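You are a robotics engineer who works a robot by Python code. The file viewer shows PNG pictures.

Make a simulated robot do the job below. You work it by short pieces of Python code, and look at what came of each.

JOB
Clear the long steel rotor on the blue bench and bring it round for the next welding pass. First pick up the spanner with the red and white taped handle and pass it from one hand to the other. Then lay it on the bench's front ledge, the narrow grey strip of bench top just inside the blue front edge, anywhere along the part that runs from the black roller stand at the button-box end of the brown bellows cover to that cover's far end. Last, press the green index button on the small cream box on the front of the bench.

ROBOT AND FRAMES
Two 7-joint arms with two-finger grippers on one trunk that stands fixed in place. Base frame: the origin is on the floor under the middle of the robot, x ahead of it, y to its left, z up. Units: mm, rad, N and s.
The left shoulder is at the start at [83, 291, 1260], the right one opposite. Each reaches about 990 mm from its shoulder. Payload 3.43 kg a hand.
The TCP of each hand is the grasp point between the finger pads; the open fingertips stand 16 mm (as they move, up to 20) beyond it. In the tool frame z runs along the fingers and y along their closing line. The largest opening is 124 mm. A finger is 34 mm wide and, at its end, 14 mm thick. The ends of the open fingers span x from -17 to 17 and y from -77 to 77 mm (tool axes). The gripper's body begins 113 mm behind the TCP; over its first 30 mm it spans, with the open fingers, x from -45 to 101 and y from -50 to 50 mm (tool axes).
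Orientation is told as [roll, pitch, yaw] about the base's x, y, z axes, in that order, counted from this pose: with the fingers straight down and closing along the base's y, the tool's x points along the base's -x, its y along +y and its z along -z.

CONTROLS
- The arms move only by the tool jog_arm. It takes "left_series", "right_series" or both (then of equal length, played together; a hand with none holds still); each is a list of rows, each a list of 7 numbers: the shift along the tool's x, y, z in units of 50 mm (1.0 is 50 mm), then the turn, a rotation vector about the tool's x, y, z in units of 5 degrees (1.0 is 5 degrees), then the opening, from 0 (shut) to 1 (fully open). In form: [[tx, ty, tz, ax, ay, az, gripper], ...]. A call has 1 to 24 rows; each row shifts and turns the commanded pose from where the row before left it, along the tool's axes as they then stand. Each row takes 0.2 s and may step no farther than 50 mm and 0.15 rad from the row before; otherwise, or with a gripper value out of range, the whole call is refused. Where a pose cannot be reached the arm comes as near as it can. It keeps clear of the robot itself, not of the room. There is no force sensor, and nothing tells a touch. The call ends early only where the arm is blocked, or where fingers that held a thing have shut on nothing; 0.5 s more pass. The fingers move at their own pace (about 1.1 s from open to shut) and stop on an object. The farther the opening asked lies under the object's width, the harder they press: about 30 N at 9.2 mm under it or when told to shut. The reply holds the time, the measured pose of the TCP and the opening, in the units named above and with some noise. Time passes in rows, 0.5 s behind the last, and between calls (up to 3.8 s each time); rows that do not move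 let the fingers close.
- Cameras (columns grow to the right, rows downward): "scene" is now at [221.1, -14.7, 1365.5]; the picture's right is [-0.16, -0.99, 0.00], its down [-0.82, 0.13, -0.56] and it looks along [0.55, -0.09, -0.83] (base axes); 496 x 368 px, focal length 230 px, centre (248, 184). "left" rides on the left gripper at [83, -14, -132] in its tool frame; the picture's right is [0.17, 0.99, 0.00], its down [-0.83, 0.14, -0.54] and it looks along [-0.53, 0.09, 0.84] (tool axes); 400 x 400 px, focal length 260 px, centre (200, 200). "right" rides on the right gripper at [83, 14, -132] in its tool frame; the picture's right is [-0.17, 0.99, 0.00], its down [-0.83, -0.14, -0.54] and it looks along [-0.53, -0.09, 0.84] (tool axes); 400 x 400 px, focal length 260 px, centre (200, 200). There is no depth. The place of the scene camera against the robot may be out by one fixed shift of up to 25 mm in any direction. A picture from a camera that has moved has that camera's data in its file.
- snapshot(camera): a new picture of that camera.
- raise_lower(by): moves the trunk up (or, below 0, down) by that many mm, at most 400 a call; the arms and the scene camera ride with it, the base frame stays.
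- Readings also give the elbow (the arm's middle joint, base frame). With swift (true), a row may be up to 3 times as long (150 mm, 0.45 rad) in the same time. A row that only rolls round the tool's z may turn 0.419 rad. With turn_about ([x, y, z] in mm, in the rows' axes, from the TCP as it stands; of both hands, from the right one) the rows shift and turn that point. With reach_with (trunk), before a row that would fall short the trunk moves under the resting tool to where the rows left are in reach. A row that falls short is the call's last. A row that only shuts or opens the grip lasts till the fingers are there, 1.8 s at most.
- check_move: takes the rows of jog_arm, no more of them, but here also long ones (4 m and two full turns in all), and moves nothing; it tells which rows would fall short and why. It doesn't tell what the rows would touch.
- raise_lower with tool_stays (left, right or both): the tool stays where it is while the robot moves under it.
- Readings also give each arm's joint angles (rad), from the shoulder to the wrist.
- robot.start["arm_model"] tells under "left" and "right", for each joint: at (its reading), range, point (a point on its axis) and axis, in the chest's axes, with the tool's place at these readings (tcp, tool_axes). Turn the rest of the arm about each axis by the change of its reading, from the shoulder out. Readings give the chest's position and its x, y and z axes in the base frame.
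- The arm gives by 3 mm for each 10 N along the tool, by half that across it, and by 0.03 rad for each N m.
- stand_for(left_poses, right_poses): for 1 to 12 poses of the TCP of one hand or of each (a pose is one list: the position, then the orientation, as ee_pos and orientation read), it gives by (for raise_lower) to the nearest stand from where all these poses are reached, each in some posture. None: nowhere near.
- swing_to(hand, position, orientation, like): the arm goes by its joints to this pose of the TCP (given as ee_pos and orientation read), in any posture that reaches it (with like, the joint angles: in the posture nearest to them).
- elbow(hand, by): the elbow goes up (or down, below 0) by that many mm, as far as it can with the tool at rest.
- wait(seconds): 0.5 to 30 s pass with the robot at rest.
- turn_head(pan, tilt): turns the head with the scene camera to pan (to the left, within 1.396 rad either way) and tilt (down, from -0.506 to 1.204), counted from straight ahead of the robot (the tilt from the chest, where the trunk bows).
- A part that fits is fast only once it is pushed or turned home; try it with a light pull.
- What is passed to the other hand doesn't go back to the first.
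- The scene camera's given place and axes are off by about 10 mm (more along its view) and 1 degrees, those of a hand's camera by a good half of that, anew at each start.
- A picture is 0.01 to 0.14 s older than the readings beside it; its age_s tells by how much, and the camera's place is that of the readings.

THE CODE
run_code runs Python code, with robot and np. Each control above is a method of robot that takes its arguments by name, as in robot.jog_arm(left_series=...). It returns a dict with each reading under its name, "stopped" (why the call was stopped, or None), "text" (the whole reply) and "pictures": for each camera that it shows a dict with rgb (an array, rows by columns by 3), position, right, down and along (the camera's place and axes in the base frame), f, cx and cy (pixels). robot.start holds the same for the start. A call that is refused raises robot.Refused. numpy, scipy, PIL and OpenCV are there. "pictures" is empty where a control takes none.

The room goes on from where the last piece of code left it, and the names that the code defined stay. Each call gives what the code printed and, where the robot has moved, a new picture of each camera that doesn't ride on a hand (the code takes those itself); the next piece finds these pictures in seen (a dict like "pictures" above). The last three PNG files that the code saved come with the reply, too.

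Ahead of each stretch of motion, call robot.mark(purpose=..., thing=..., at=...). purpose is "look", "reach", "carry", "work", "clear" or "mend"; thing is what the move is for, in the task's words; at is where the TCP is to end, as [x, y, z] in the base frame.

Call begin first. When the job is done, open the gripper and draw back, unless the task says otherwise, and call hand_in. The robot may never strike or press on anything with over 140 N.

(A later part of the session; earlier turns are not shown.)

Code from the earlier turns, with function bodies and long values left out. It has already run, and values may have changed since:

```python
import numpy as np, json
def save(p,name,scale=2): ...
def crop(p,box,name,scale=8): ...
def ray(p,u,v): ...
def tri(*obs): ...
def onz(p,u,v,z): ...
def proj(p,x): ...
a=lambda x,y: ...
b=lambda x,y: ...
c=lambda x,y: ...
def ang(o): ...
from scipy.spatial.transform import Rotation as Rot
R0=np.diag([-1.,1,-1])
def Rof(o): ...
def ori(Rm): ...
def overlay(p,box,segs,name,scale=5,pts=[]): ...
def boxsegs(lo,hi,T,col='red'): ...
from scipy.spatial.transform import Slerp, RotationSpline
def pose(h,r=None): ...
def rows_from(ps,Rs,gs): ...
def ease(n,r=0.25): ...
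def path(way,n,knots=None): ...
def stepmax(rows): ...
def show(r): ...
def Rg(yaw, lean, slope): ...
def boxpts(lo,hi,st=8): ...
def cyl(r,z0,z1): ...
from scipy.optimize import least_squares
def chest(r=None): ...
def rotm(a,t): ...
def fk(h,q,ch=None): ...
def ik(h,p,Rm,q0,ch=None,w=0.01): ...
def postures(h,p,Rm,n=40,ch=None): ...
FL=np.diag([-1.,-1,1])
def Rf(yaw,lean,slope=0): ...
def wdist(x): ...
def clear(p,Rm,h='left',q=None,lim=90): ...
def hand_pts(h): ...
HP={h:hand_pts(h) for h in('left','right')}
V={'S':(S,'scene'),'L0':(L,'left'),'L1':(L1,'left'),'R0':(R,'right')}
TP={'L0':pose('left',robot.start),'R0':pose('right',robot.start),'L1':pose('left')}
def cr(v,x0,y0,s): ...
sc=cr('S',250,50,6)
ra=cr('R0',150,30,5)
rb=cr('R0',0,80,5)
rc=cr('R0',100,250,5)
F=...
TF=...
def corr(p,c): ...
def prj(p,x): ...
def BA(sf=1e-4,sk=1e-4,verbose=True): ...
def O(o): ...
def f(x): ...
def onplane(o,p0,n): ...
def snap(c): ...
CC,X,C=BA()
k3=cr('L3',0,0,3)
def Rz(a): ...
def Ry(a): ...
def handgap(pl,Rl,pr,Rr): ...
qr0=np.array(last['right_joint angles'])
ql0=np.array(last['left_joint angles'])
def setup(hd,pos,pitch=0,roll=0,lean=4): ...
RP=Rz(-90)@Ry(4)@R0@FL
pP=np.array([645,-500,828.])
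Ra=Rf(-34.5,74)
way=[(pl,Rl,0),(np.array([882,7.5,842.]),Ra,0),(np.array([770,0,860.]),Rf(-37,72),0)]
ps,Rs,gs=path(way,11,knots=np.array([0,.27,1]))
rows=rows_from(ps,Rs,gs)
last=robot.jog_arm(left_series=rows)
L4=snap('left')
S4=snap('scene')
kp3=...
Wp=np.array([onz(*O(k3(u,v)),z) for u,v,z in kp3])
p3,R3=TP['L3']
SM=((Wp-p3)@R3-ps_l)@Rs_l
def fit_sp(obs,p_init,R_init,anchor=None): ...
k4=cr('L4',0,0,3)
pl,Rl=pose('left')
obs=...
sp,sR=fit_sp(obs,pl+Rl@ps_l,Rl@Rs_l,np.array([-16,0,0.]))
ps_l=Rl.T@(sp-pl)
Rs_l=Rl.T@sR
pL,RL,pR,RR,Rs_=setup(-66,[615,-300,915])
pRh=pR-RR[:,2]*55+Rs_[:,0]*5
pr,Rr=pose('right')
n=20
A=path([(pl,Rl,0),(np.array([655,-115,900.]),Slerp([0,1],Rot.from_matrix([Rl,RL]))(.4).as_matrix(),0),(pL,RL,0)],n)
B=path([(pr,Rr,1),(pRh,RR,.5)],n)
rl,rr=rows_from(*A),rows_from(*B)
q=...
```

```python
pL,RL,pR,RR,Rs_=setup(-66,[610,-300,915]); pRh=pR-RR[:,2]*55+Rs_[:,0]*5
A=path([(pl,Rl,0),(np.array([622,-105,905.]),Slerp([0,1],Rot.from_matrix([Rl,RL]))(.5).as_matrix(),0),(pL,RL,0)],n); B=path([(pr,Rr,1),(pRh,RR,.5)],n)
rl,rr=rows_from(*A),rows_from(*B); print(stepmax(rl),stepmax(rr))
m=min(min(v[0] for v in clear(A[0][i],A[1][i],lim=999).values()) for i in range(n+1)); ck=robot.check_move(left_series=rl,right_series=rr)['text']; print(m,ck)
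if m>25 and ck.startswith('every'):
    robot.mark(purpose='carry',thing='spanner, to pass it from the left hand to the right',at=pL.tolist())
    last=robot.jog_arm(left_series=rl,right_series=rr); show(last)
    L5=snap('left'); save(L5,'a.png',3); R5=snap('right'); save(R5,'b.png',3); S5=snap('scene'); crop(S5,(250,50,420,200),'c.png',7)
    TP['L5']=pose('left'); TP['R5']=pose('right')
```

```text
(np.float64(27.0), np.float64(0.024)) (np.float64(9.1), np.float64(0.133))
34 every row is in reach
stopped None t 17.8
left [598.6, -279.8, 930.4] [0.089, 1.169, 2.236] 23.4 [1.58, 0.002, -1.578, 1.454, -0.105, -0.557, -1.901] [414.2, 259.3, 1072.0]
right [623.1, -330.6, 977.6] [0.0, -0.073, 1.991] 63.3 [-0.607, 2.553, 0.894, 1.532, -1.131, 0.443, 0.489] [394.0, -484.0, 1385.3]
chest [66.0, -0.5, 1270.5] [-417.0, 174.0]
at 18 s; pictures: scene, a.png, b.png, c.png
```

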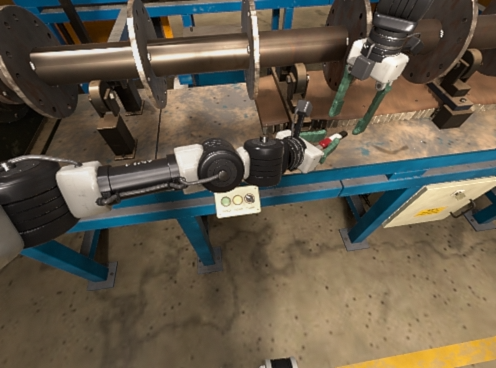

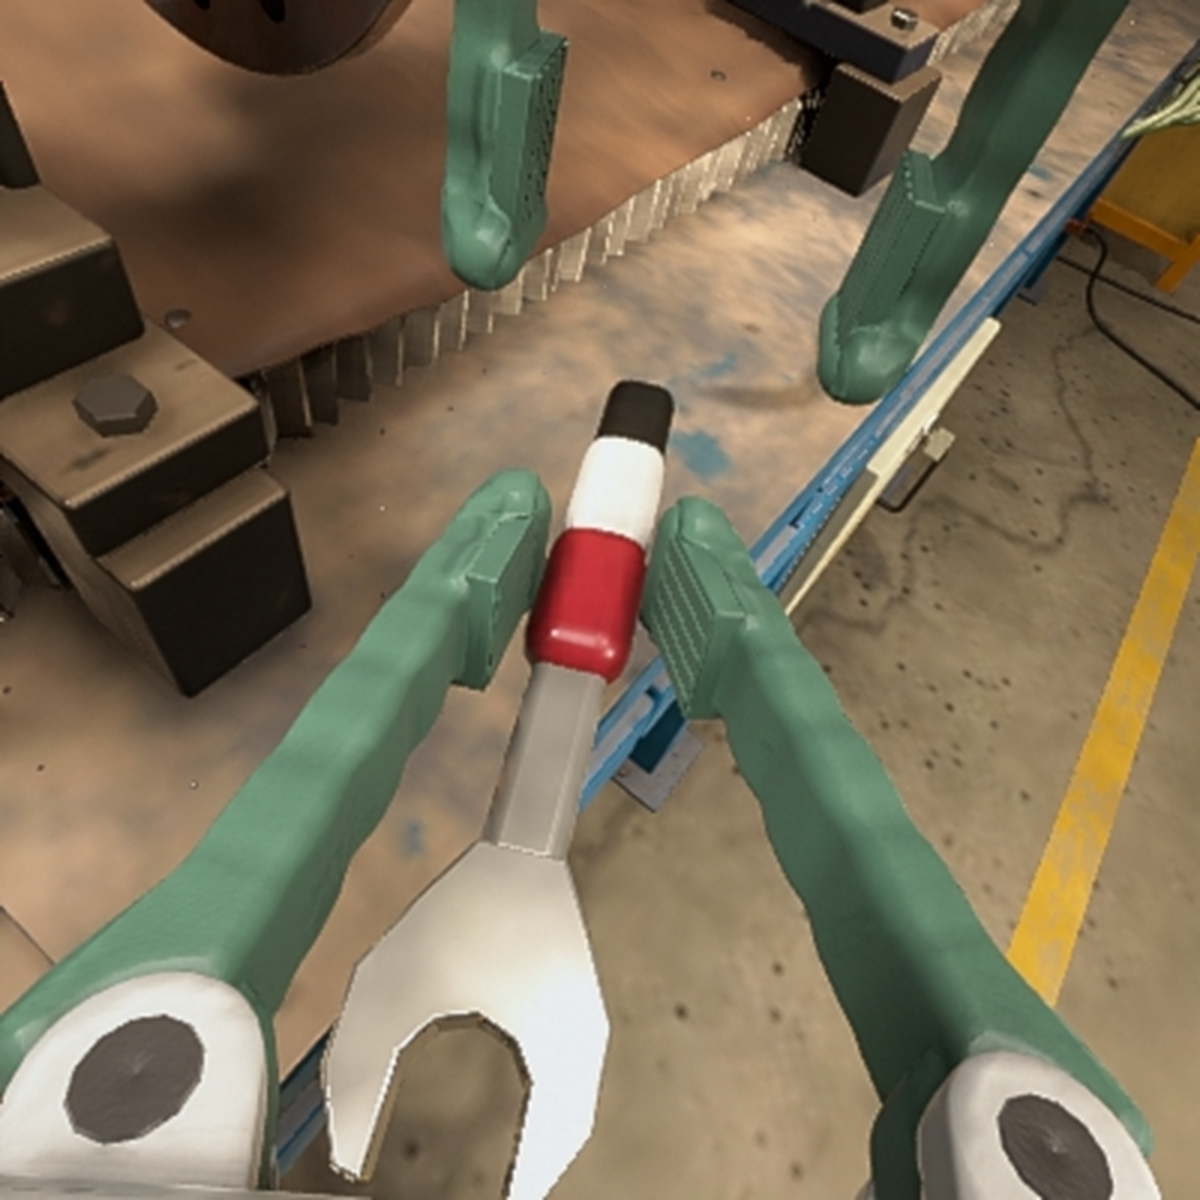

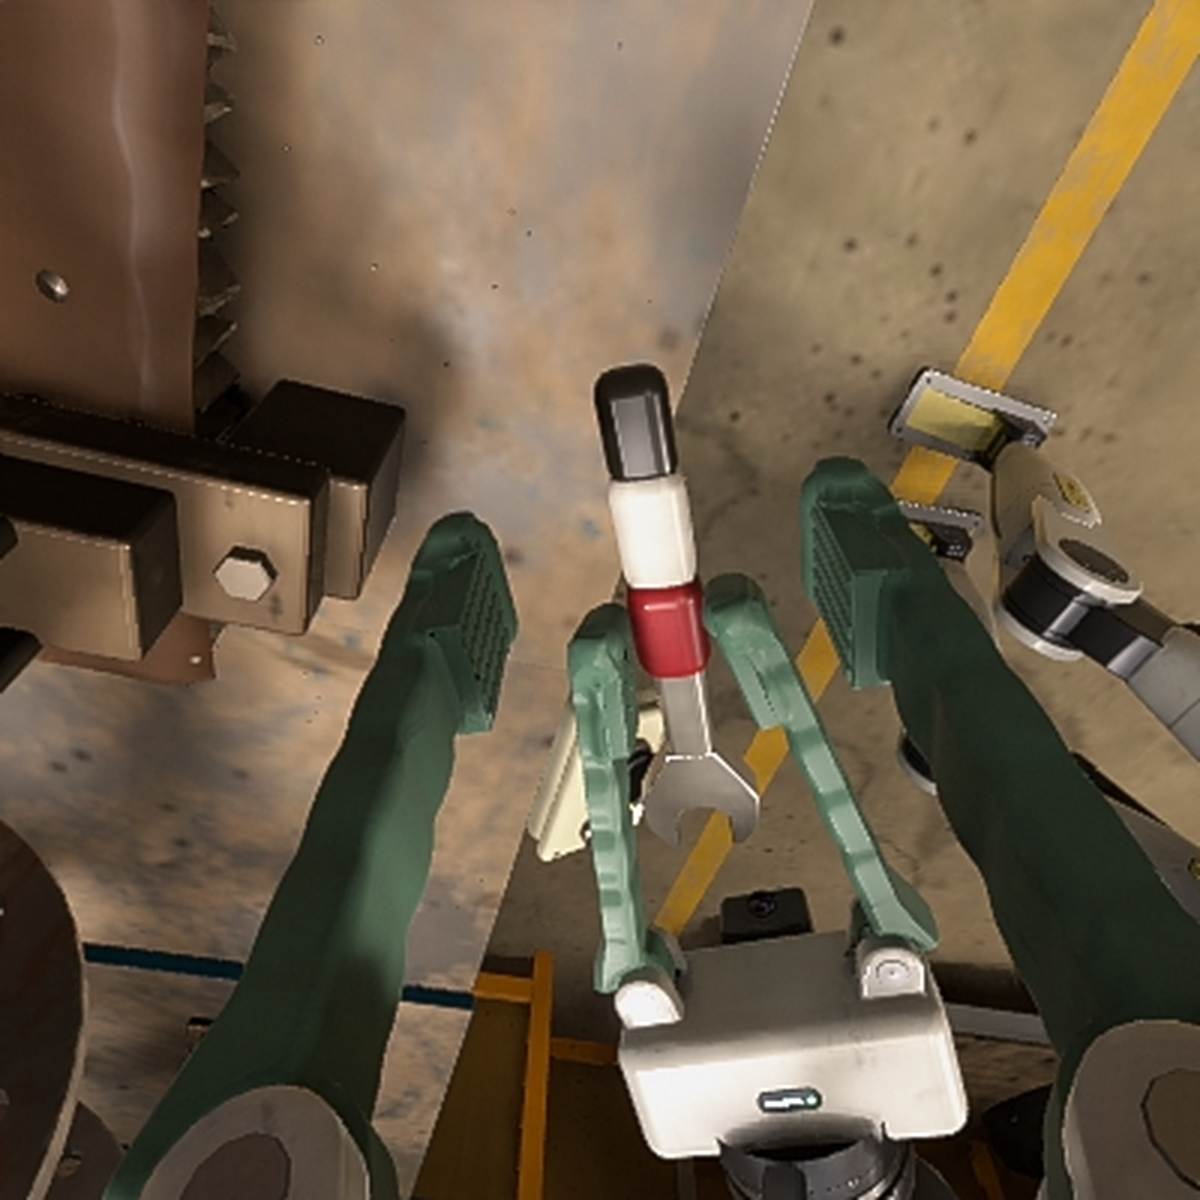

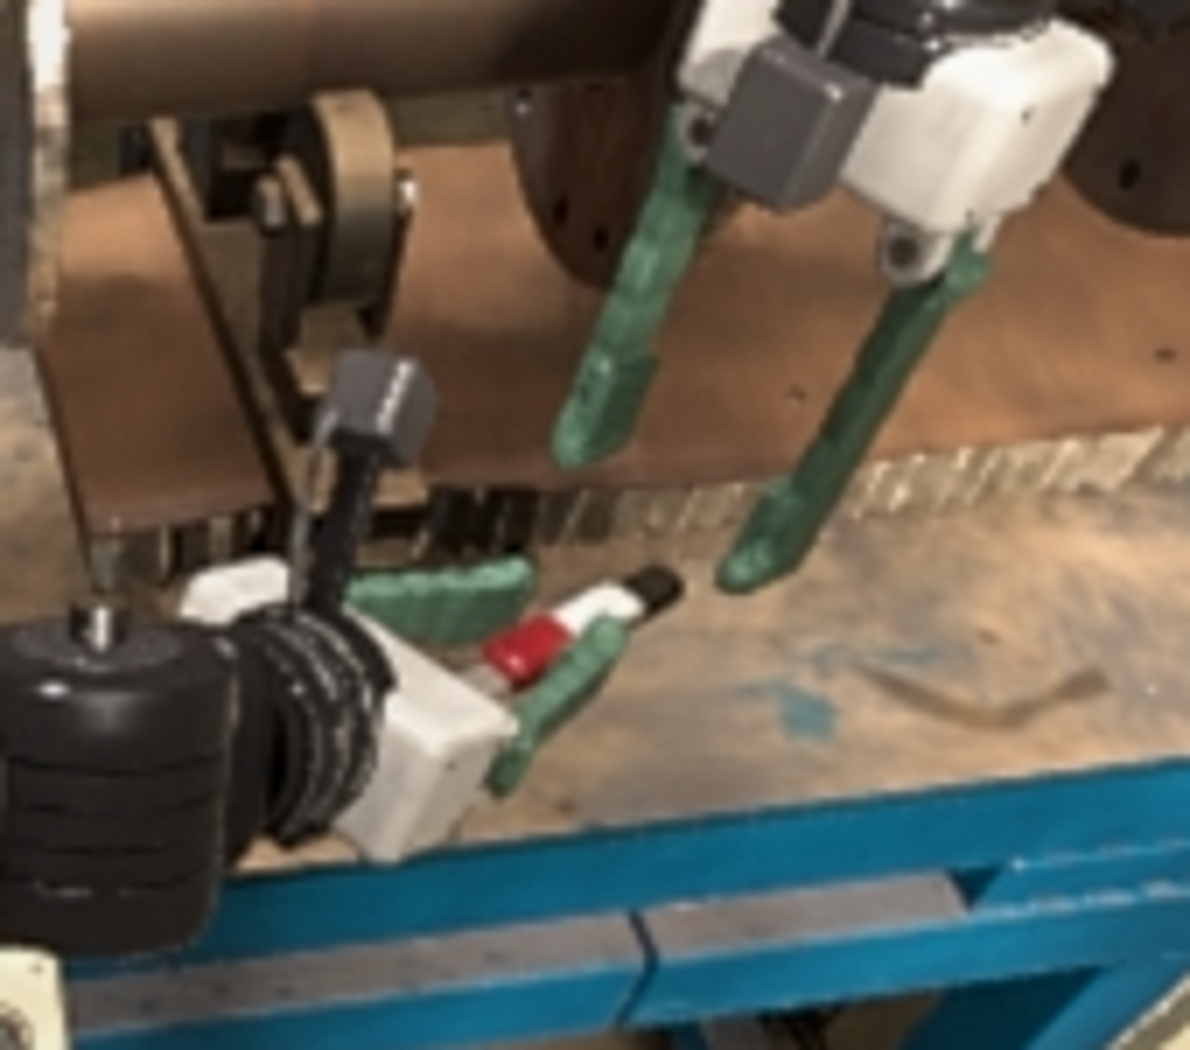

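```python
V['L5']=(L5,'left'); V['R5']=(R5,'right'); k5=cr('L5',0,0,3); r5=cr('R5',0,0,3); sf=cr('S',250,50,7)
F['stc'][1].append(k5(190,697)); F['stc2'][1].extend([k5(312,608),r5(405,409)]); F['sttop'][1].extend([k5(130,588),r5(358,598)]); F['bolt'][1].extend([k5(113,398),r5(243,578)])
F['rs'][1].append(r5(513,555)); F['rs2'][1].append(r5(667,339)); F['rs4'][1].append(k5(702,452))
F['rivet']=(None,[k5(178,319),r5(52,286),rc(843,14)]); F['spk']=('r',[k5(382,509),r5(374,267),ra(592,777)]); F['spk2']=('r',[k5(450,408),r5(287,148)])
F['bl']=('r',[k5(412,838),r5(588,527),ra(772,549)]); F['st2']=('r',[k5(857,196),rb(163,718),sc(1140,473)])
F['sttop2']=(None,[k5(288,492),r5(365,484),ra(708,906)])
F['sTL'][1].append(r5(545,848)) if False else None
TF+=[(TP['L5'],'piv',1,r5(890,972)),(TP['L5'],'piv',-1,r5(641,1003))]
CC,X,C=BA(); print({k:X[k] for k in('green','yellow','sTL','sTR','sBL','sBR','seam')})
pl,Rl=pose('left'); pr,Rr=pose('right')
obs=[(i,k5(*uv)) for i,uv in enumerate([(481,841),(567,860),(609,1028),(592,1132),(357,965),(324,1070),(362,1176),(477,1012),(604,532),(630,440),(645,385)])]
obs+=[(0,r5(666,756)),(1,r5(713,753)),(2,r5(759,799)),(4,r5(645,805)),(7,r5(703,808)),(8,r5(661,588)),(9,r5(647,482)),(10,r5(630,372))]
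sp,sR=fit_sp(obs,pl+Rl@ps_l,Rl@Rs_l); print(sp,Rot.from_matrix(sR).as_euler('xyz',degrees=True))
for a_,b_ in((k5(604,532),r5(661,588)),(k5(630,440),r5(647,482)),(k5(645,385),r5(630,372)),(k5(481,841),r5(666,756)),(k5(567,860),r5(713,753)),(k5(477,1012),r5(703,808)),(k5(515,475),r5(595,650)),(k5(695,500),r5(738,615))):
    x,e=tri(O(a_),O(b_)); print(x,e,(sR.T@(x-sp)).round(1))
print([ (sR.T@(pl+Rl@np.array(c)-sp)).round(1) for c in([17,12,18],[17,26,18],[17,-12,18],[17,-26,18],[-17,12,18])])
segs=boxsegs((-32,-12,-7.5),(33,12,7.5),lambda x:sp+sR@x,'cyan')
overlay(C['R5'],(150,100,300,300),segs,'a.png',5,pts=list(sp+SM@sR.T)); overlay(dict(C['S'],rgb=S5['rgb']),(300,110,370,170),segs,'b.png',12)
```

```text
cost 312.2 planes [798.2 811.4   1.3] [0.9 0.9 5. ] tool [  16.4   38.  -106.5   14.9   55.2  -25.6]
scene [ 9.084 15.751  5.942  0.528 -0.476 -0.136  0.     0.   ]
left [ 0.894  1.624 -4.655  0.003  0.056 -0.015 -0.    -0.   ]
right [-8.576  1.385 -3.705  0.146 -0.792 -0.138 -0.    -0.   ]
[('stc', 'L1', array([-1. ,  0.1])), ('bolt', 'L1', array([1. , 0.9])), ('sttop', 'R0', array([ 2.7, -0.4])), ('sttop', 'L5', array([ 1.5, -0.1])), ('foot1', 'S', array([ 0.1, -1.6])), ('foot1b', 'L0', array([0.1, 1.3])), ('foot3b', 'S', array([1. , 0.6])), ('sh1', 'L1', array([-2.6,  0.5])), ('spk', 'R5', array([-0.1,  1.7])), ('spk', 'R0', array([-15.3,  16.1])), ('spk2', 'L5', array([-19.3,   5.8])), ('spk2', 'R5', array([ 0.4, -1.4])), ('piv', -1, 'S', array([-1.3,  0.4])), ('padc', 1, 'S', array([ 1.9, -0.7])), ('tip', 1, 'S', array([ 5.9, -4.8])), ('tip', -1, 'S', array([-0.2, -4. ])), ('tip', -1, 'S', array([-2.7, -0.4])), ('piv', 1, 'S', array([-1.5, -0.7])), ('piv', 1, 'R5', array([-0.5, -1.1]))]
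{'green': array([546. ,  -6.4, 786.1]), 'yellow': array([546.7, -40.5, 784.6]), 'sTL': array([575.4,  14.3, 790.2]), 'sTR': array([573.8, -96.1, 792.6]), 'sBL': array([522.7,  14.5, 755.6]), 'sBR': array([521.3, -95.4, 759.2]), 'seam': array([ 597.4, -160.8,  810.6])}
shift [-2.5 -2.2  1.6] turn deg [-5.8  2.  -0.2] res 3.0
[ 607.22851766 -298.57230651  917.27528261] [ -6.03294896   2.1560894  -66.33137545]
[ 607.4 -297.1  925.7] [0.9, 0.9] [-1.6 -0.1  8.4]
[ 621.  -327.8  923.6] [1.4, 1.4] [32.   0.1  7.6]
[ 632.9 -353.7  918.6] [1.6, 1.6] [60.7  1.   3.7]
[ 583.1 -227.6  923.2] [0.4, 0.4] [-74.9   6.    3.8]
[ 569.  -234.5  924.9] [0.1, 0.1] [-74.3  -9.7   3.8]
[ 564.5 -207.6  926.6] [0.8, 0.8] [-100.8   -3.2    5.2]
[ 623.7 -282.9  942. ] [1.1, 1.1] [-8.7 18.7 26.5]
[ 591.4 -305.2  943.5] [2.6, 2.6] [ -1.3 -19.8  24.2]
[array([  3.4, -10.3,  21.4]), array([  5.7, -24. ,  20.5]), array([-0.7, 13.3, 22.9]), array([-3. , 27.1, 23.7]), array([ -8.3, -10.2, -10.6])]
at 18 s; pictures: a.png, b.png
```

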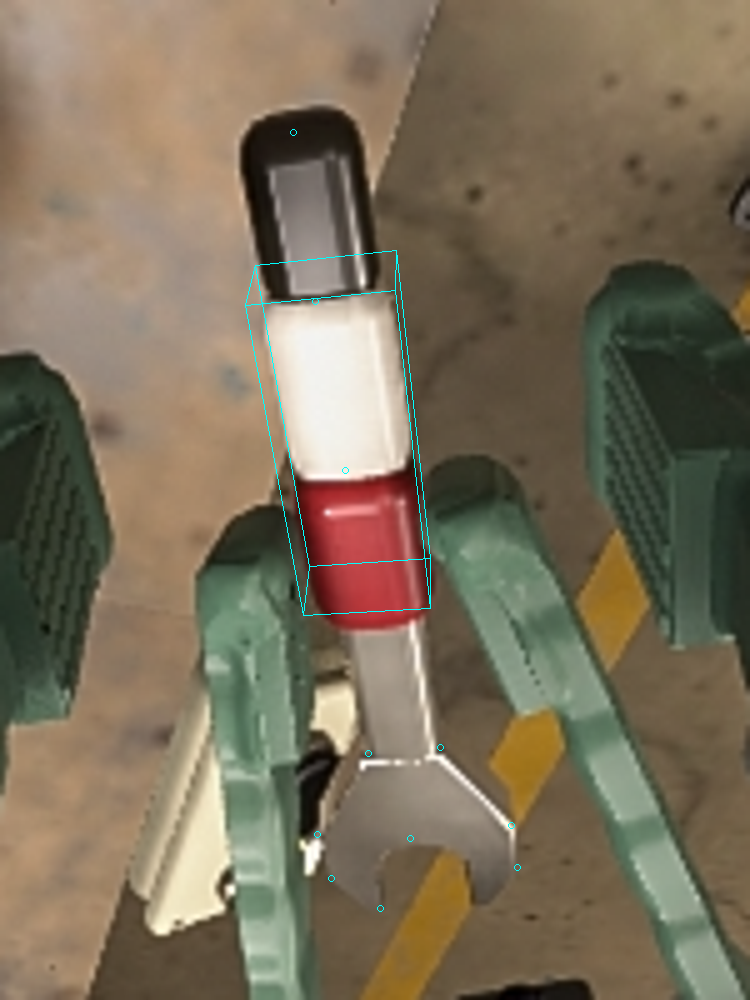

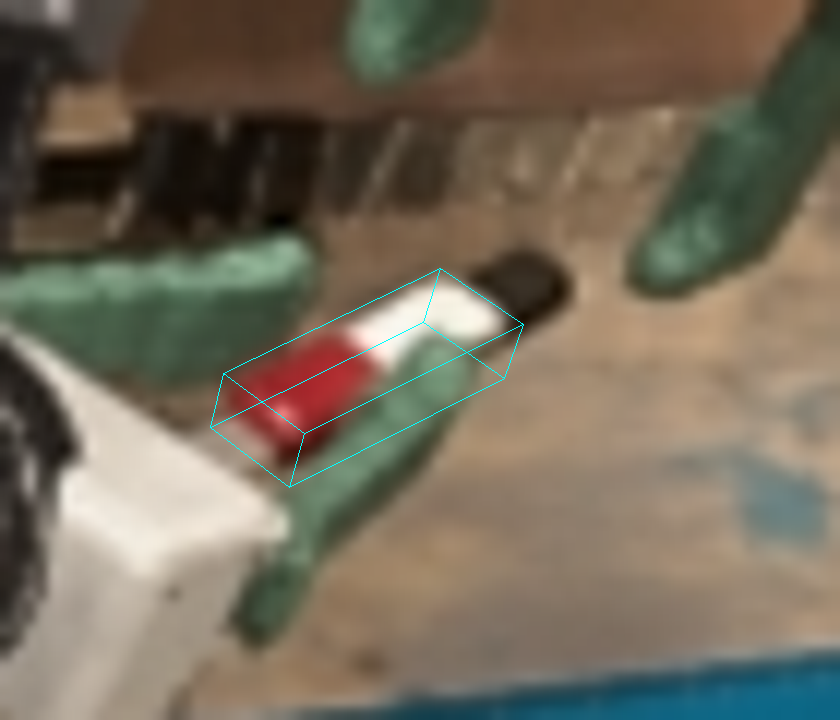

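```python
del F['spk'],F['spk2']; F['sttop']=(None,[o for o in F['sttop'][1] if o[0]!='R0'])
CC,X,C=BA(verbose=False)
sp,sR=fit_sp(obs,pl+Rl@ps_l,Rl@Rs_l); e=Rot.from_matrix(sR).as_euler('xyz',degrees=True); print(sp,e)
sR2=Rot.from_euler('xyz',[e[0]*.6,e[1],e[2]],degrees=True).as_matrix()
pR=sp+sR2@[25.5,0,8.5]; RR=sR2@Ry(2)@R0@FL; print(pR,ori(RR))
rows=rows_from(*path([(pr,Rr,.5),(pR,RR,.4)],7))+[[0,0,0,0,0,0,.4],[0,0,0,0,0,0,0]]
ck=robot.check_move(right_series=rows)['text']; print(ck)
if ck.startswith('every') and np.linalg.norm(sp-[607.2,-298.6,917.3])<3:
    robot.mark(purpose='reach',thing='spanner, taken over by the right hand',at=pR.tolist())
    last=robot.jog_arm(right_series=rows); show(last)
    L6=snap('left'); save(L6,'a.png',3); R6=snap('right'); save(R6,'b.png',3); S6=snap('scene'); crop(S6,(280,80,400,190),'c.png',8)
    TP['L6']=pose('left'); TP['R6']=pose('right')
```

```text
cost 81.7 planes [798.2 811.2   1.5] [0.9 0.9 4.9] tool [  16.2   38.  -106.6   14.8   55.1  -25.7]
scene [ 9.013 15.455  5.879  0.501 -0.472 -0.134  0.     0.   ]
left [ 0.878  1.823 -4.712  0.034  0.067 -0.006 -0.    -0.   ]
right [-8.601  1.646 -3.484  0.195 -0.787 -0.177 -0.    -0.   ]
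shift [-2.6 -2.2  1.6] turn deg [-5.6  1.9 -0.2] res 2.9
[ 607.22586799 -298.52513984  917.29640275] [ -5.79805126   2.07158075 -66.32356659]
[ 618.05476147 -321.93724261  924.85342   ] [ 0.06083076 -0.07099806  1.981905  ]
every row is in reach
stopped None t 20.4
left [598.0, -279.0, 930.8] [0.094, 1.171, 2.235] 23.4 [1.574, 0.002, -1.578, 1.452, -0.106, -0.545, -1.904] [419.1, 258.4, 1072.9]
right [619.4, -323.5, 924.1] [0.064, -0.069, 1.985] 21.4 [-0.82, 2.566, 1.084, 1.429, -1.271, 0.33, 0.421] [414.2, -478.4, 1324.3]
chest [65.1, -0.5, 1271.8] [-417.0, 174.0]
at 20 s; pictures: scene, a.png, b.png, c.png
```

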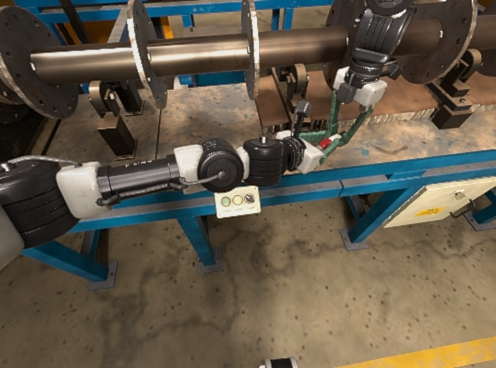

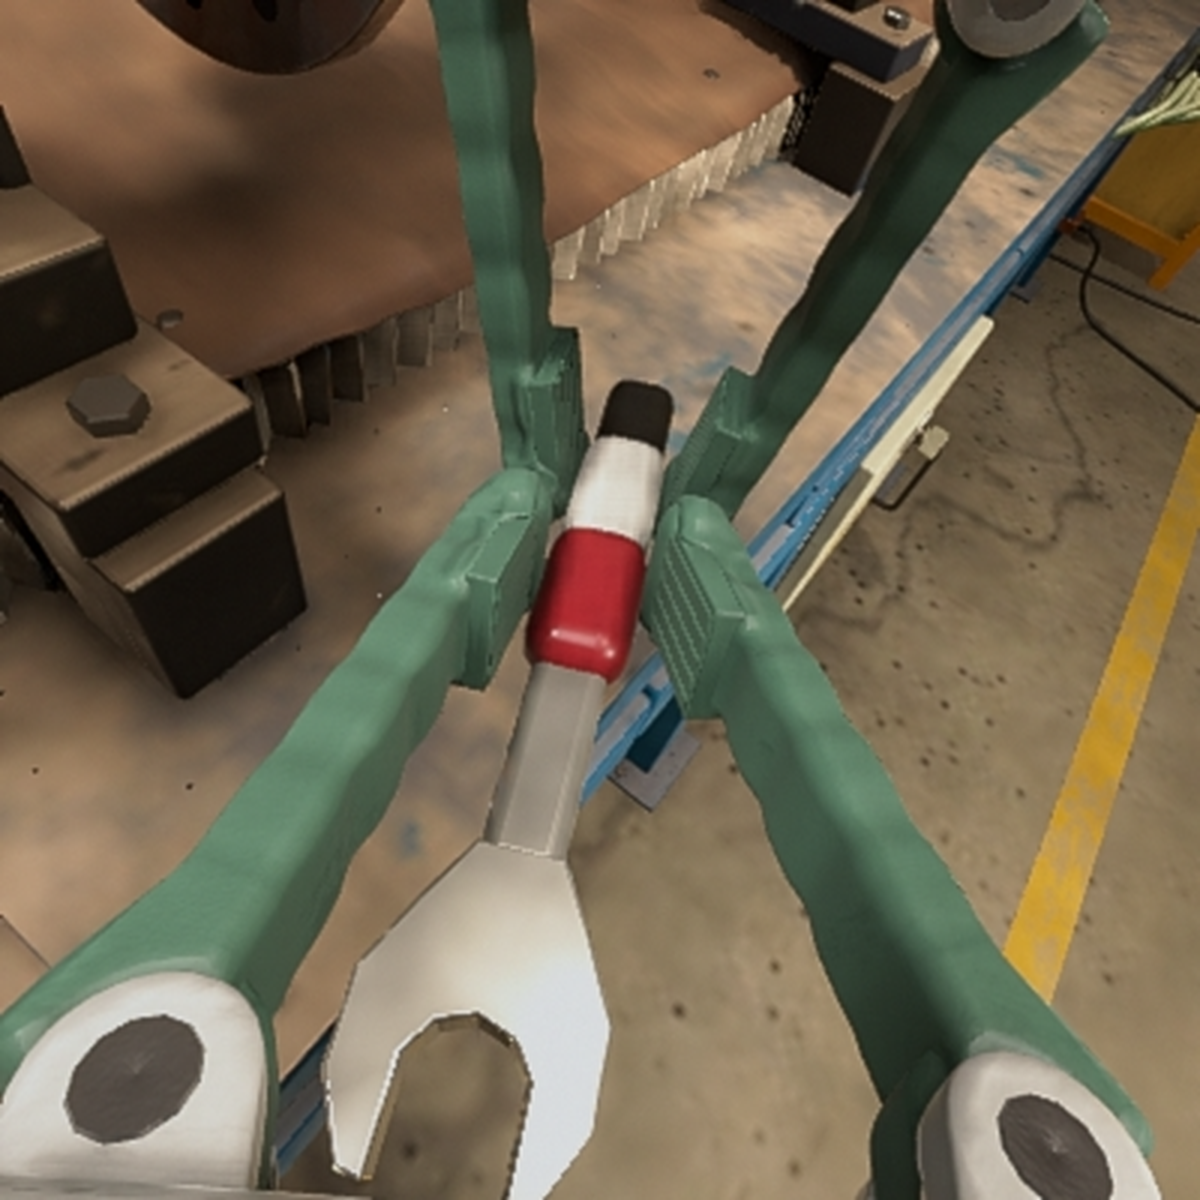

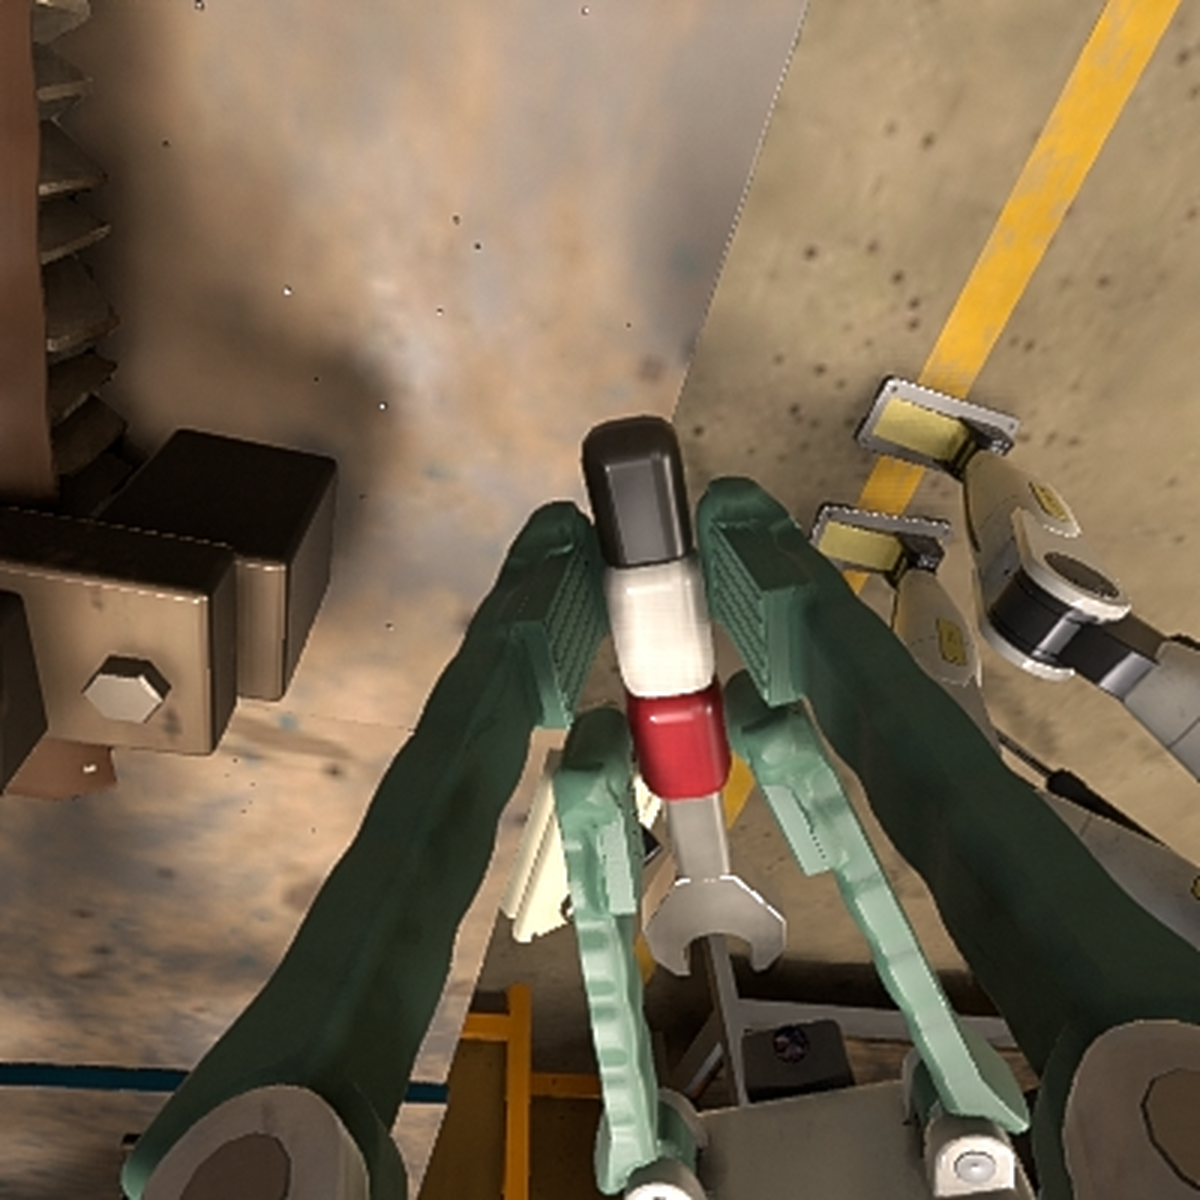

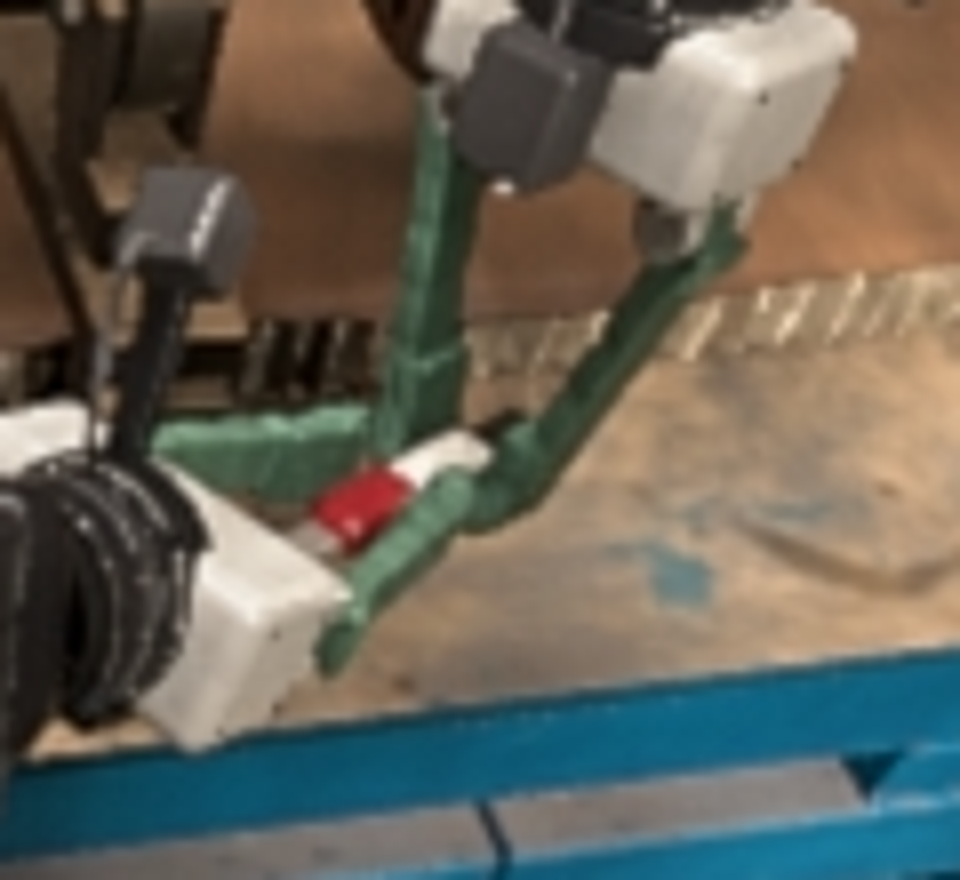

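```python
pl,Rl=pose('left'); pr,Rr=pose('right')
ps_r=Rr.T@(sp-pr); Rs_r=Rr.T@sR
pb=pl+sR2@[-75,0,45]
rows=[[0,0,0,0,0,0,.5]]+rows_from(*path([(pl,Rl,.5),(pb,Rl,.5)],6))
ck=robot.check_move(left_series=rows)['text']; print(ck)
if ck.startswith('every'):
    robot.mark(purpose='clear',thing='spanner, let go by the left hand',at=pb.tolist())
    last=robot.jog_arm(left_series=rows); show(last)
    L7=snap('left'); save(L7,'a.png',3); R7=snap('right'); save(R7,'b.png',3); S7=snap('scene'); crop(S7,(260,80,400,190),'c.png',8)
    TP['L7']=pose('left'); TP['R7']=pose('right')
```

```text
every row is in reach
stopped None t 22.6
left [570.7, -210.4, 979.3] [0.092, 1.172, 2.243] 62.5 [1.609, 0.195, -1.522, 1.78, -0.202, -0.682, -1.829] [424.4, 334.6, 1084.1]
right [619.0, -323.9, 923.6] [0.064, -0.064, 1.982] 21.4 [-0.82, 2.566, 1.084, 1.431, -1.272, 0.326, 0.426] [414.2, -478.4, 1324.3]
chest [65.0, -0.5, 1271.8] [-417.0, 174.0]
at 23 s; pictures: scene, a.png, b.png, c.png
```

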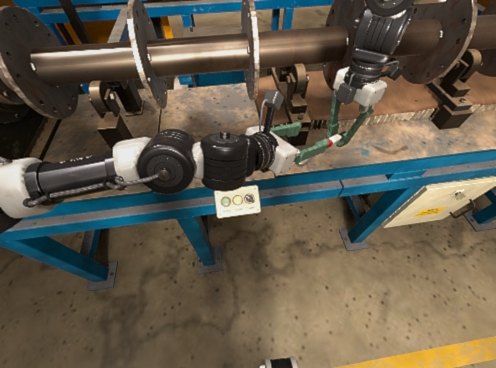

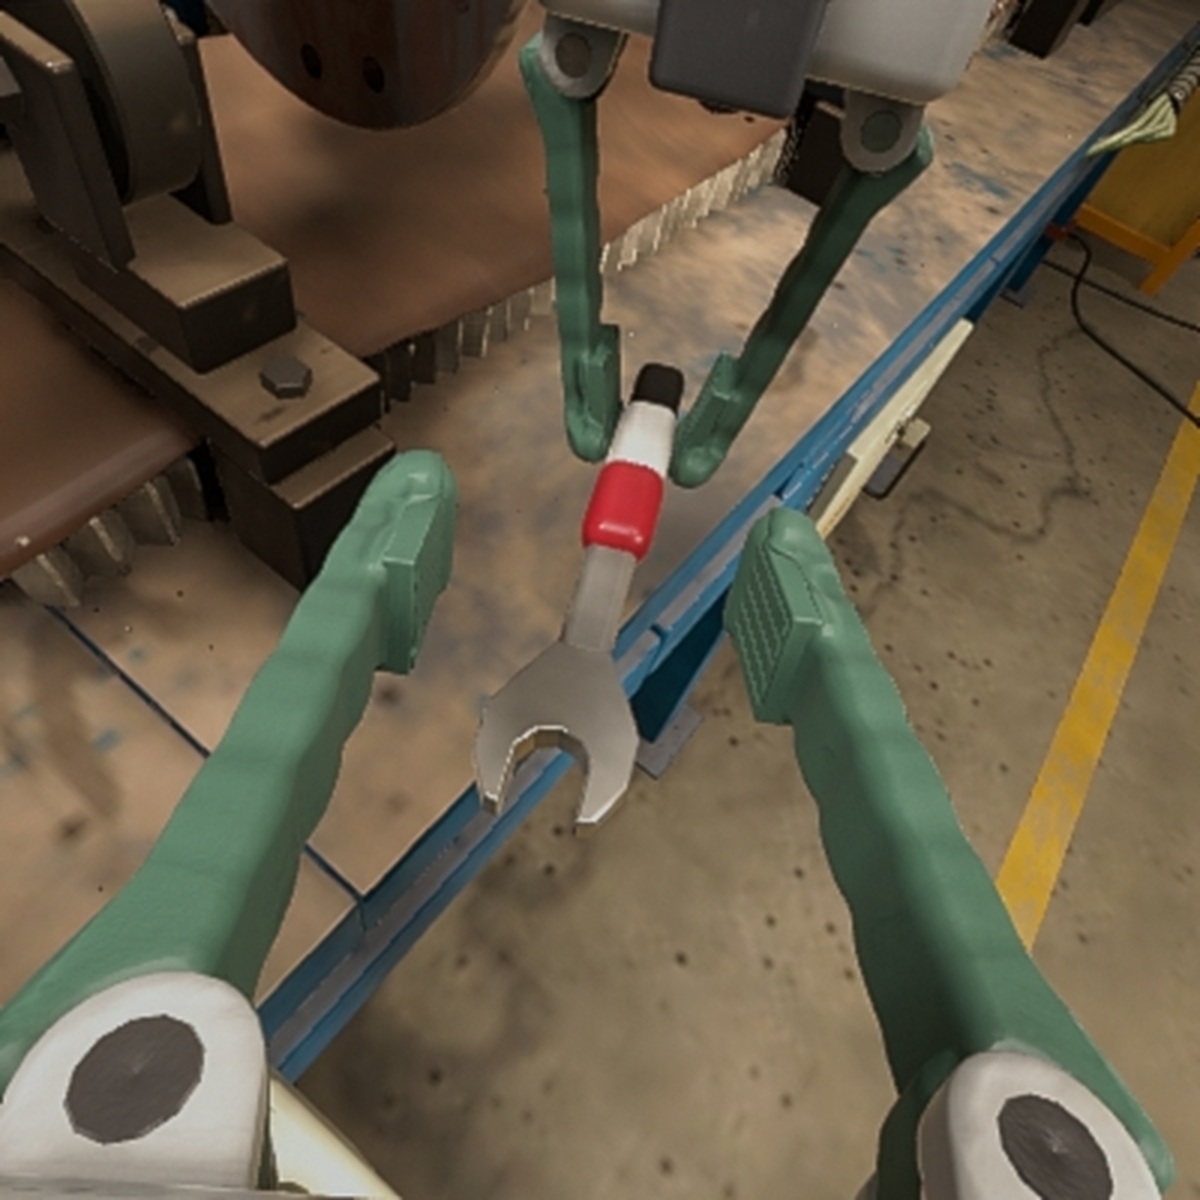

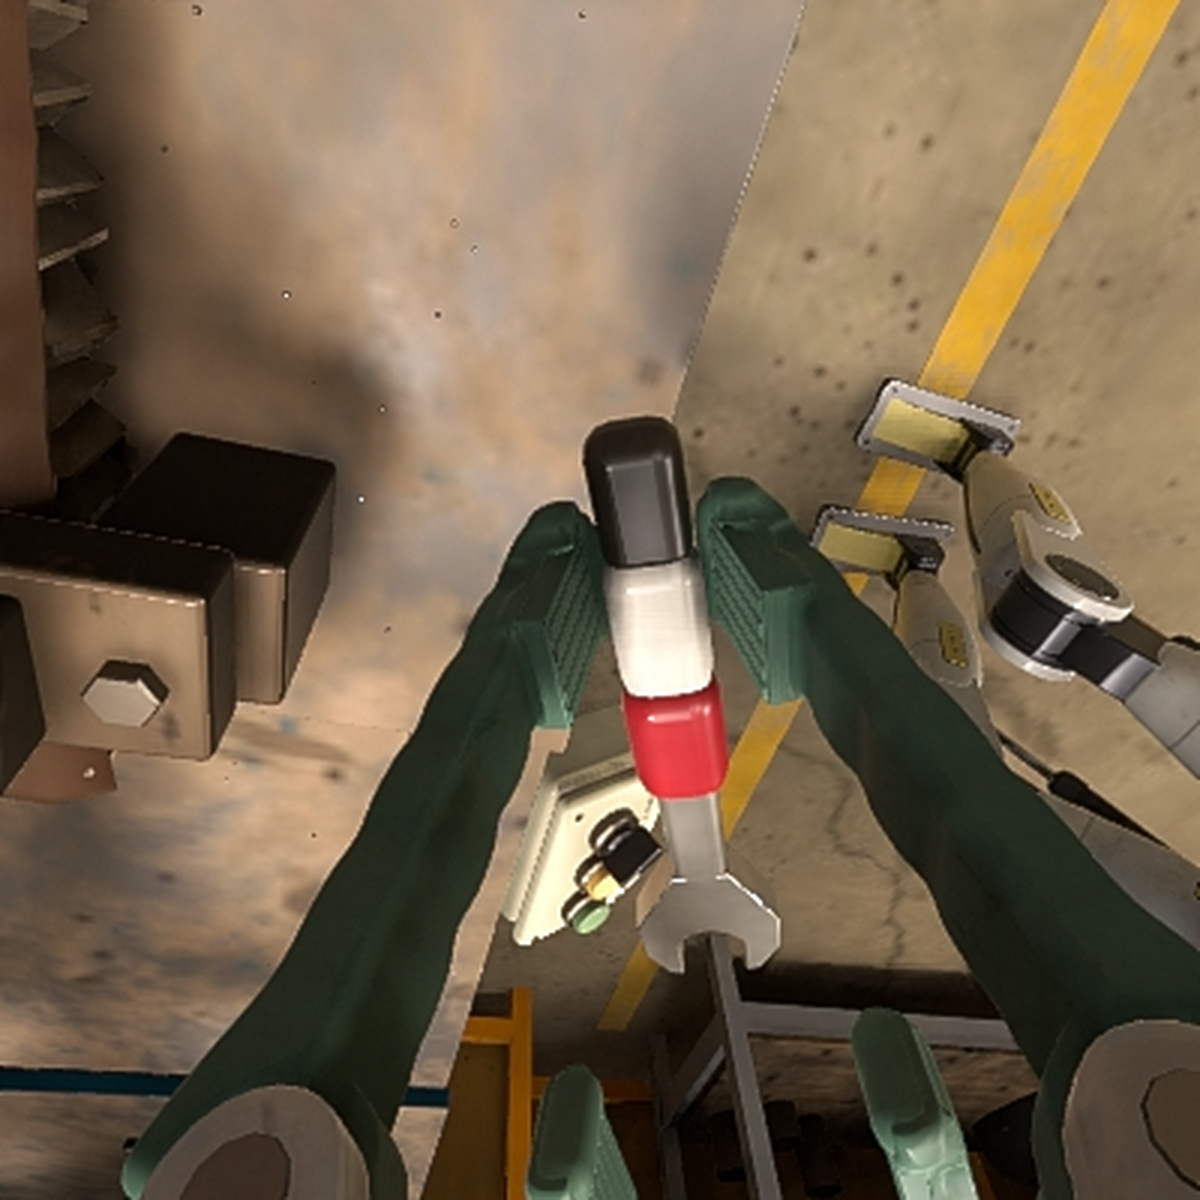

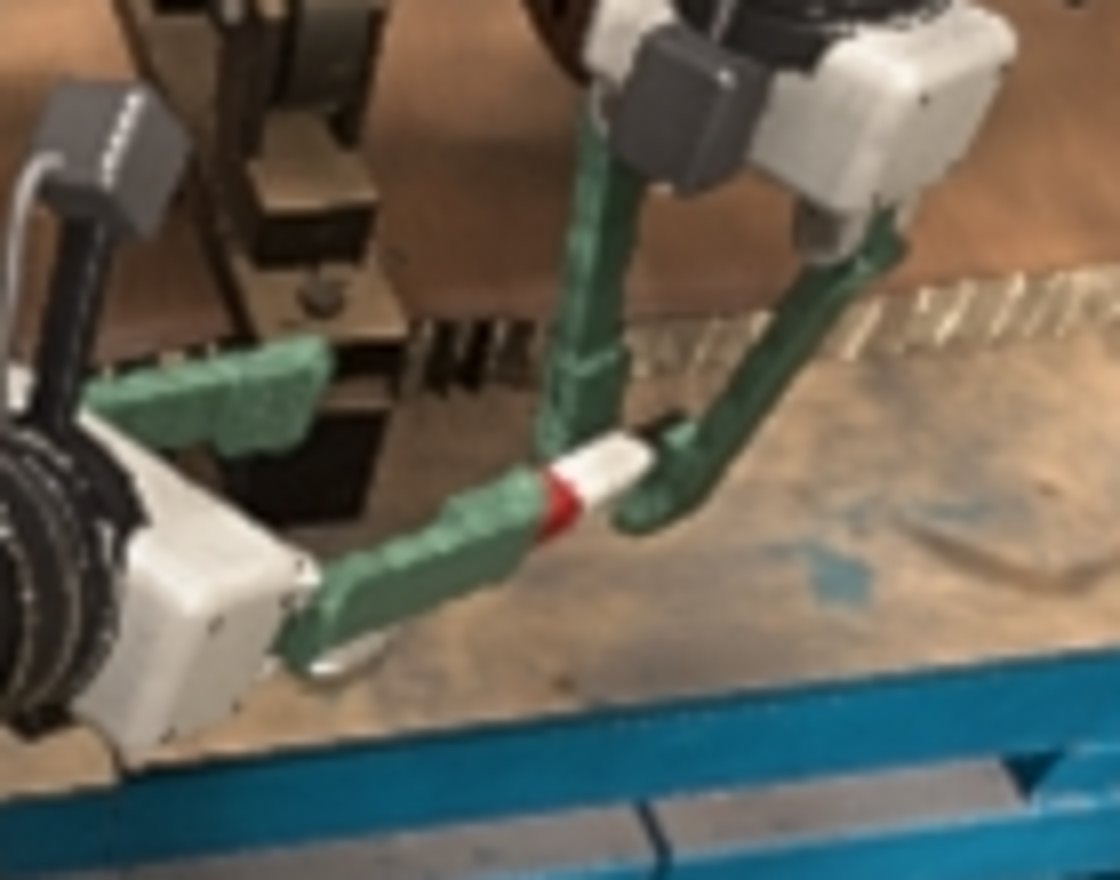

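```python
V['L7']=(L7,'left'); V['R7']=(R7,'right'); k7=cr('L7',0,0,3); r7=cr('R7',0,0,3)
F['stc2'][1].append(r7(333,463)); F['sttop'][1].extend([k7(297,509),r7(281,702)]); F['bolt'][1].extend([k7(285,372),r7(122,701)]); F['rs2'][1].append(r7(650,372)); F['sttop2'][1].append(r7(285,568))
F['seam'][1].append(k7(364,898)); F['sp2'][1].extend([k7(100,888),r7(314,834)]); F['sTR'][1].append(r7(579,818)); F['green'][1].append(r7(591,918))
CC,X,C=BA(); print({k:X[k] for k in('green','yellow','sTL','sTR','sBL','sBR','seam')})
pl,Rl=pose('left'); pr,Rr=pose('right')
obs=[(i,k7(*uv)) for i,uv in enumerate([(560,640),(612,655),(638,738),(626,788),(484,702),(474,752),(496,803),(548,727),(636,465),(652,405),(662,368)])]
obs+=[(0,r7(674,880)),(1,r7(729,875)),(2,r7(777,917)),(4,r7(642,925)),(7,r7(710,932)),(8,r7(670,695)),(9,r7(654,569)),(10,r7(632,430))]
sp,sR=fit_sp(obs,pr+Rr@ps_r,Rr@Rs_r); print(sp,Rot.from_matrix(sR).as_euler('xyz',degrees=True))
ps_r=Rr.T@(sp-pr); Rs_r=Rr.T@sR; print(ps_r)
HP['left'].pop('sp',None); HP['right']['sp']=ps_r+np.r_[boxpts((-60,-12,-7.5),(60,12,7.5)),boxpts((-125,-26,-4),(-65,26,4))]@Rs_r.T
RP=Rz(-90)@Rs_r.T; o=ori(RP); print(o); o[0]*=.5; RP=Rof(o)
pP=np.array([645,-510,829.5]); x=pP+HP['right']['sp']@RP.T; print(x.min(0),x.max(0))
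ps,Rs,gs=path([(pr,Rr,0),(np.array([643,-485,862.]),RP,0),(pP,RP,0)],16,knots=np.array([0,.68,1])); rows=rows_from(ps,Rs,gs); print(stepmax(rows))
for i in range(0,17,2): print(ps[i].round(),clear(ps[i],Rs[i],'right',lim=70))
ck=robot.check_move(right_series=rows)['text']; print(ck)
if ck.startswith('every') and 810<x[:,2].min()<816:
    robot.mark(purpose='carry',thing="spanner, to the bench's front ledge",at=pP.tolist())
    last=robot.jog_arm(right_series=rows); show(last)
    L8=snap('left'); crop(L8,(160,30,320,190),'a.png',7); R8=snap('right'); save(R8,'b.png',3); S8=snap('scene'); crop(S8,(300,80,440,190),'c.png',8)
    TP['L8']=pose('left'); TP['R8']=pose('right')
```

```text
cost 510.4 planes [798.7 811.    5.5] [0.9 0.8 4.3] tool [  15.6   38.  -106.1   14.3   55.   -25.2]
scene [ 9.774 15.397  6.659  0.51  -0.549 -0.112  0.     0.   ]
left [ 0.723  1.931 -4.025  0.035  0.074 -0.045 -0.    -0.   ]
right [-8.919  1.912 -2.145  0.331 -0.605 -0.136 -0.    -0.   ]
[('sp2', 'L1', array([-26.3, -12. ])), ('sp2', 'R0', array([ 8.8, 13.3])), ('sp2', 'L7', array([5. , 2.1])), ('sp2', 'R7', array([ 29. , -13.3])), ('bolt', 'L1', array([2.2, 0.7])), ('sttop', 'L5', array([1.6, 0.3])), ('foot1', 'S', array([ 0.1, -1.6])), ('foot1b', 'L0', array([0.3, 1.2])), ('foot3b', 'S', array([1.2, 0.6])), ('sh1', 'L1', array([-2.6,  0.5])), ('piv', -1, 'S', array([-1.2,  0.7])), ('padc', 1, 'L0', array([-1.1, -1. ])), ('padc', 1, 'S', array([ 2. , -0.9])), ('tip', 1, 'S', array([ 5.6, -4.6])), ('tip', -1, 'S', array([-0.4, -3.9])), ('tip', -1, 'S', array([-2.3, -0.5])), ('piv', 1, 'S', array([-1.4, -0.6]))]
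{'green': array([545.3,  -6.1, 788.1]), 'yellow': array([547.4, -40.4, 783.9]), 'sTL': array([576.2,  14.4, 789.5]), 'sTR': array([574.1, -96.4, 791.8]), 'sBL': array([523.5,  14.6, 754.8]), 'sBR': array([521.6, -95. , 759.4]), 'seam': array([ 597.3, -160.4,  810.1])}
shift [ 0.1 -0.4 -0.1] turn deg [-0.2 -0.3 -1. ] res 2.7
[ 606.63213078 -299.16876772  916.6093768 ] [ -6.05662527   1.33143164 -67.50172596]
[-27.10961612   0.88939392   8.81728666]
[-0.04133789 -0.03858541  1.59350775]
[ 617.4929849  -542.60598327  813.94475657] [ 669.69518273 -357.57046222  829.49237624]
(np.float64(25.1), np.float64(0.049))
[ 619. -324.  924.] {}
[ 621. -338.  920.] {}
[ 628. -378.  909.] {'disc': (53, 'body')}
[ 635. -423.  895.] {'disc': (56, 'body'), 'standR': (65, 'sp'), 'ledge': (68, 'sp')}
[ 640. -458.  879.] {'bench': (66, 'sp'), 'disc': (62, 'body'), 'standR': (54, 'sp'), 'ledge': (53, 'sp')}
[ 643. -483.  863.] {'bench': (51, 'sp'), 'standR': (57, 'sp'), 'ledge': (38, 'sp')}
[ 644. -500.  847.] {'bench': (34, 'sp'), 'ledge': (21, 'sp')}
[ 645. -509.  834.] {'bench': (21, 'sp'), 'bellows': (68, 'fing'), 'ledge': (8, 'sp')}
[ 645. -510.  830.] {'bench': (17, 'sp'), 'bellows': (66, 'fing'), 'ledge': (4, 'sp')}
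every row is in reach
stopped None t 26.0
left [570.9, -210.5, 979.2] [0.095, 1.17, 2.241] 62.5 [1.618, 0.195, -1.529, 1.78, -0.201, -0.681, -1.82] [425.2, 337.0, 1088.8]
right [644.9, -508.8, 829.4] [-0.023, -0.038, 1.592] 21.4 [-0.984, 2.37, 0.998, 1.133, -1.068, 0.286, 0.396] [378.5, -541.3, 1264.4]
chest [66.3, 0.8, 1271.6] [-417.0, 174.0]
at 26 s; pictures: scene, a.png, b.png, c.png
```

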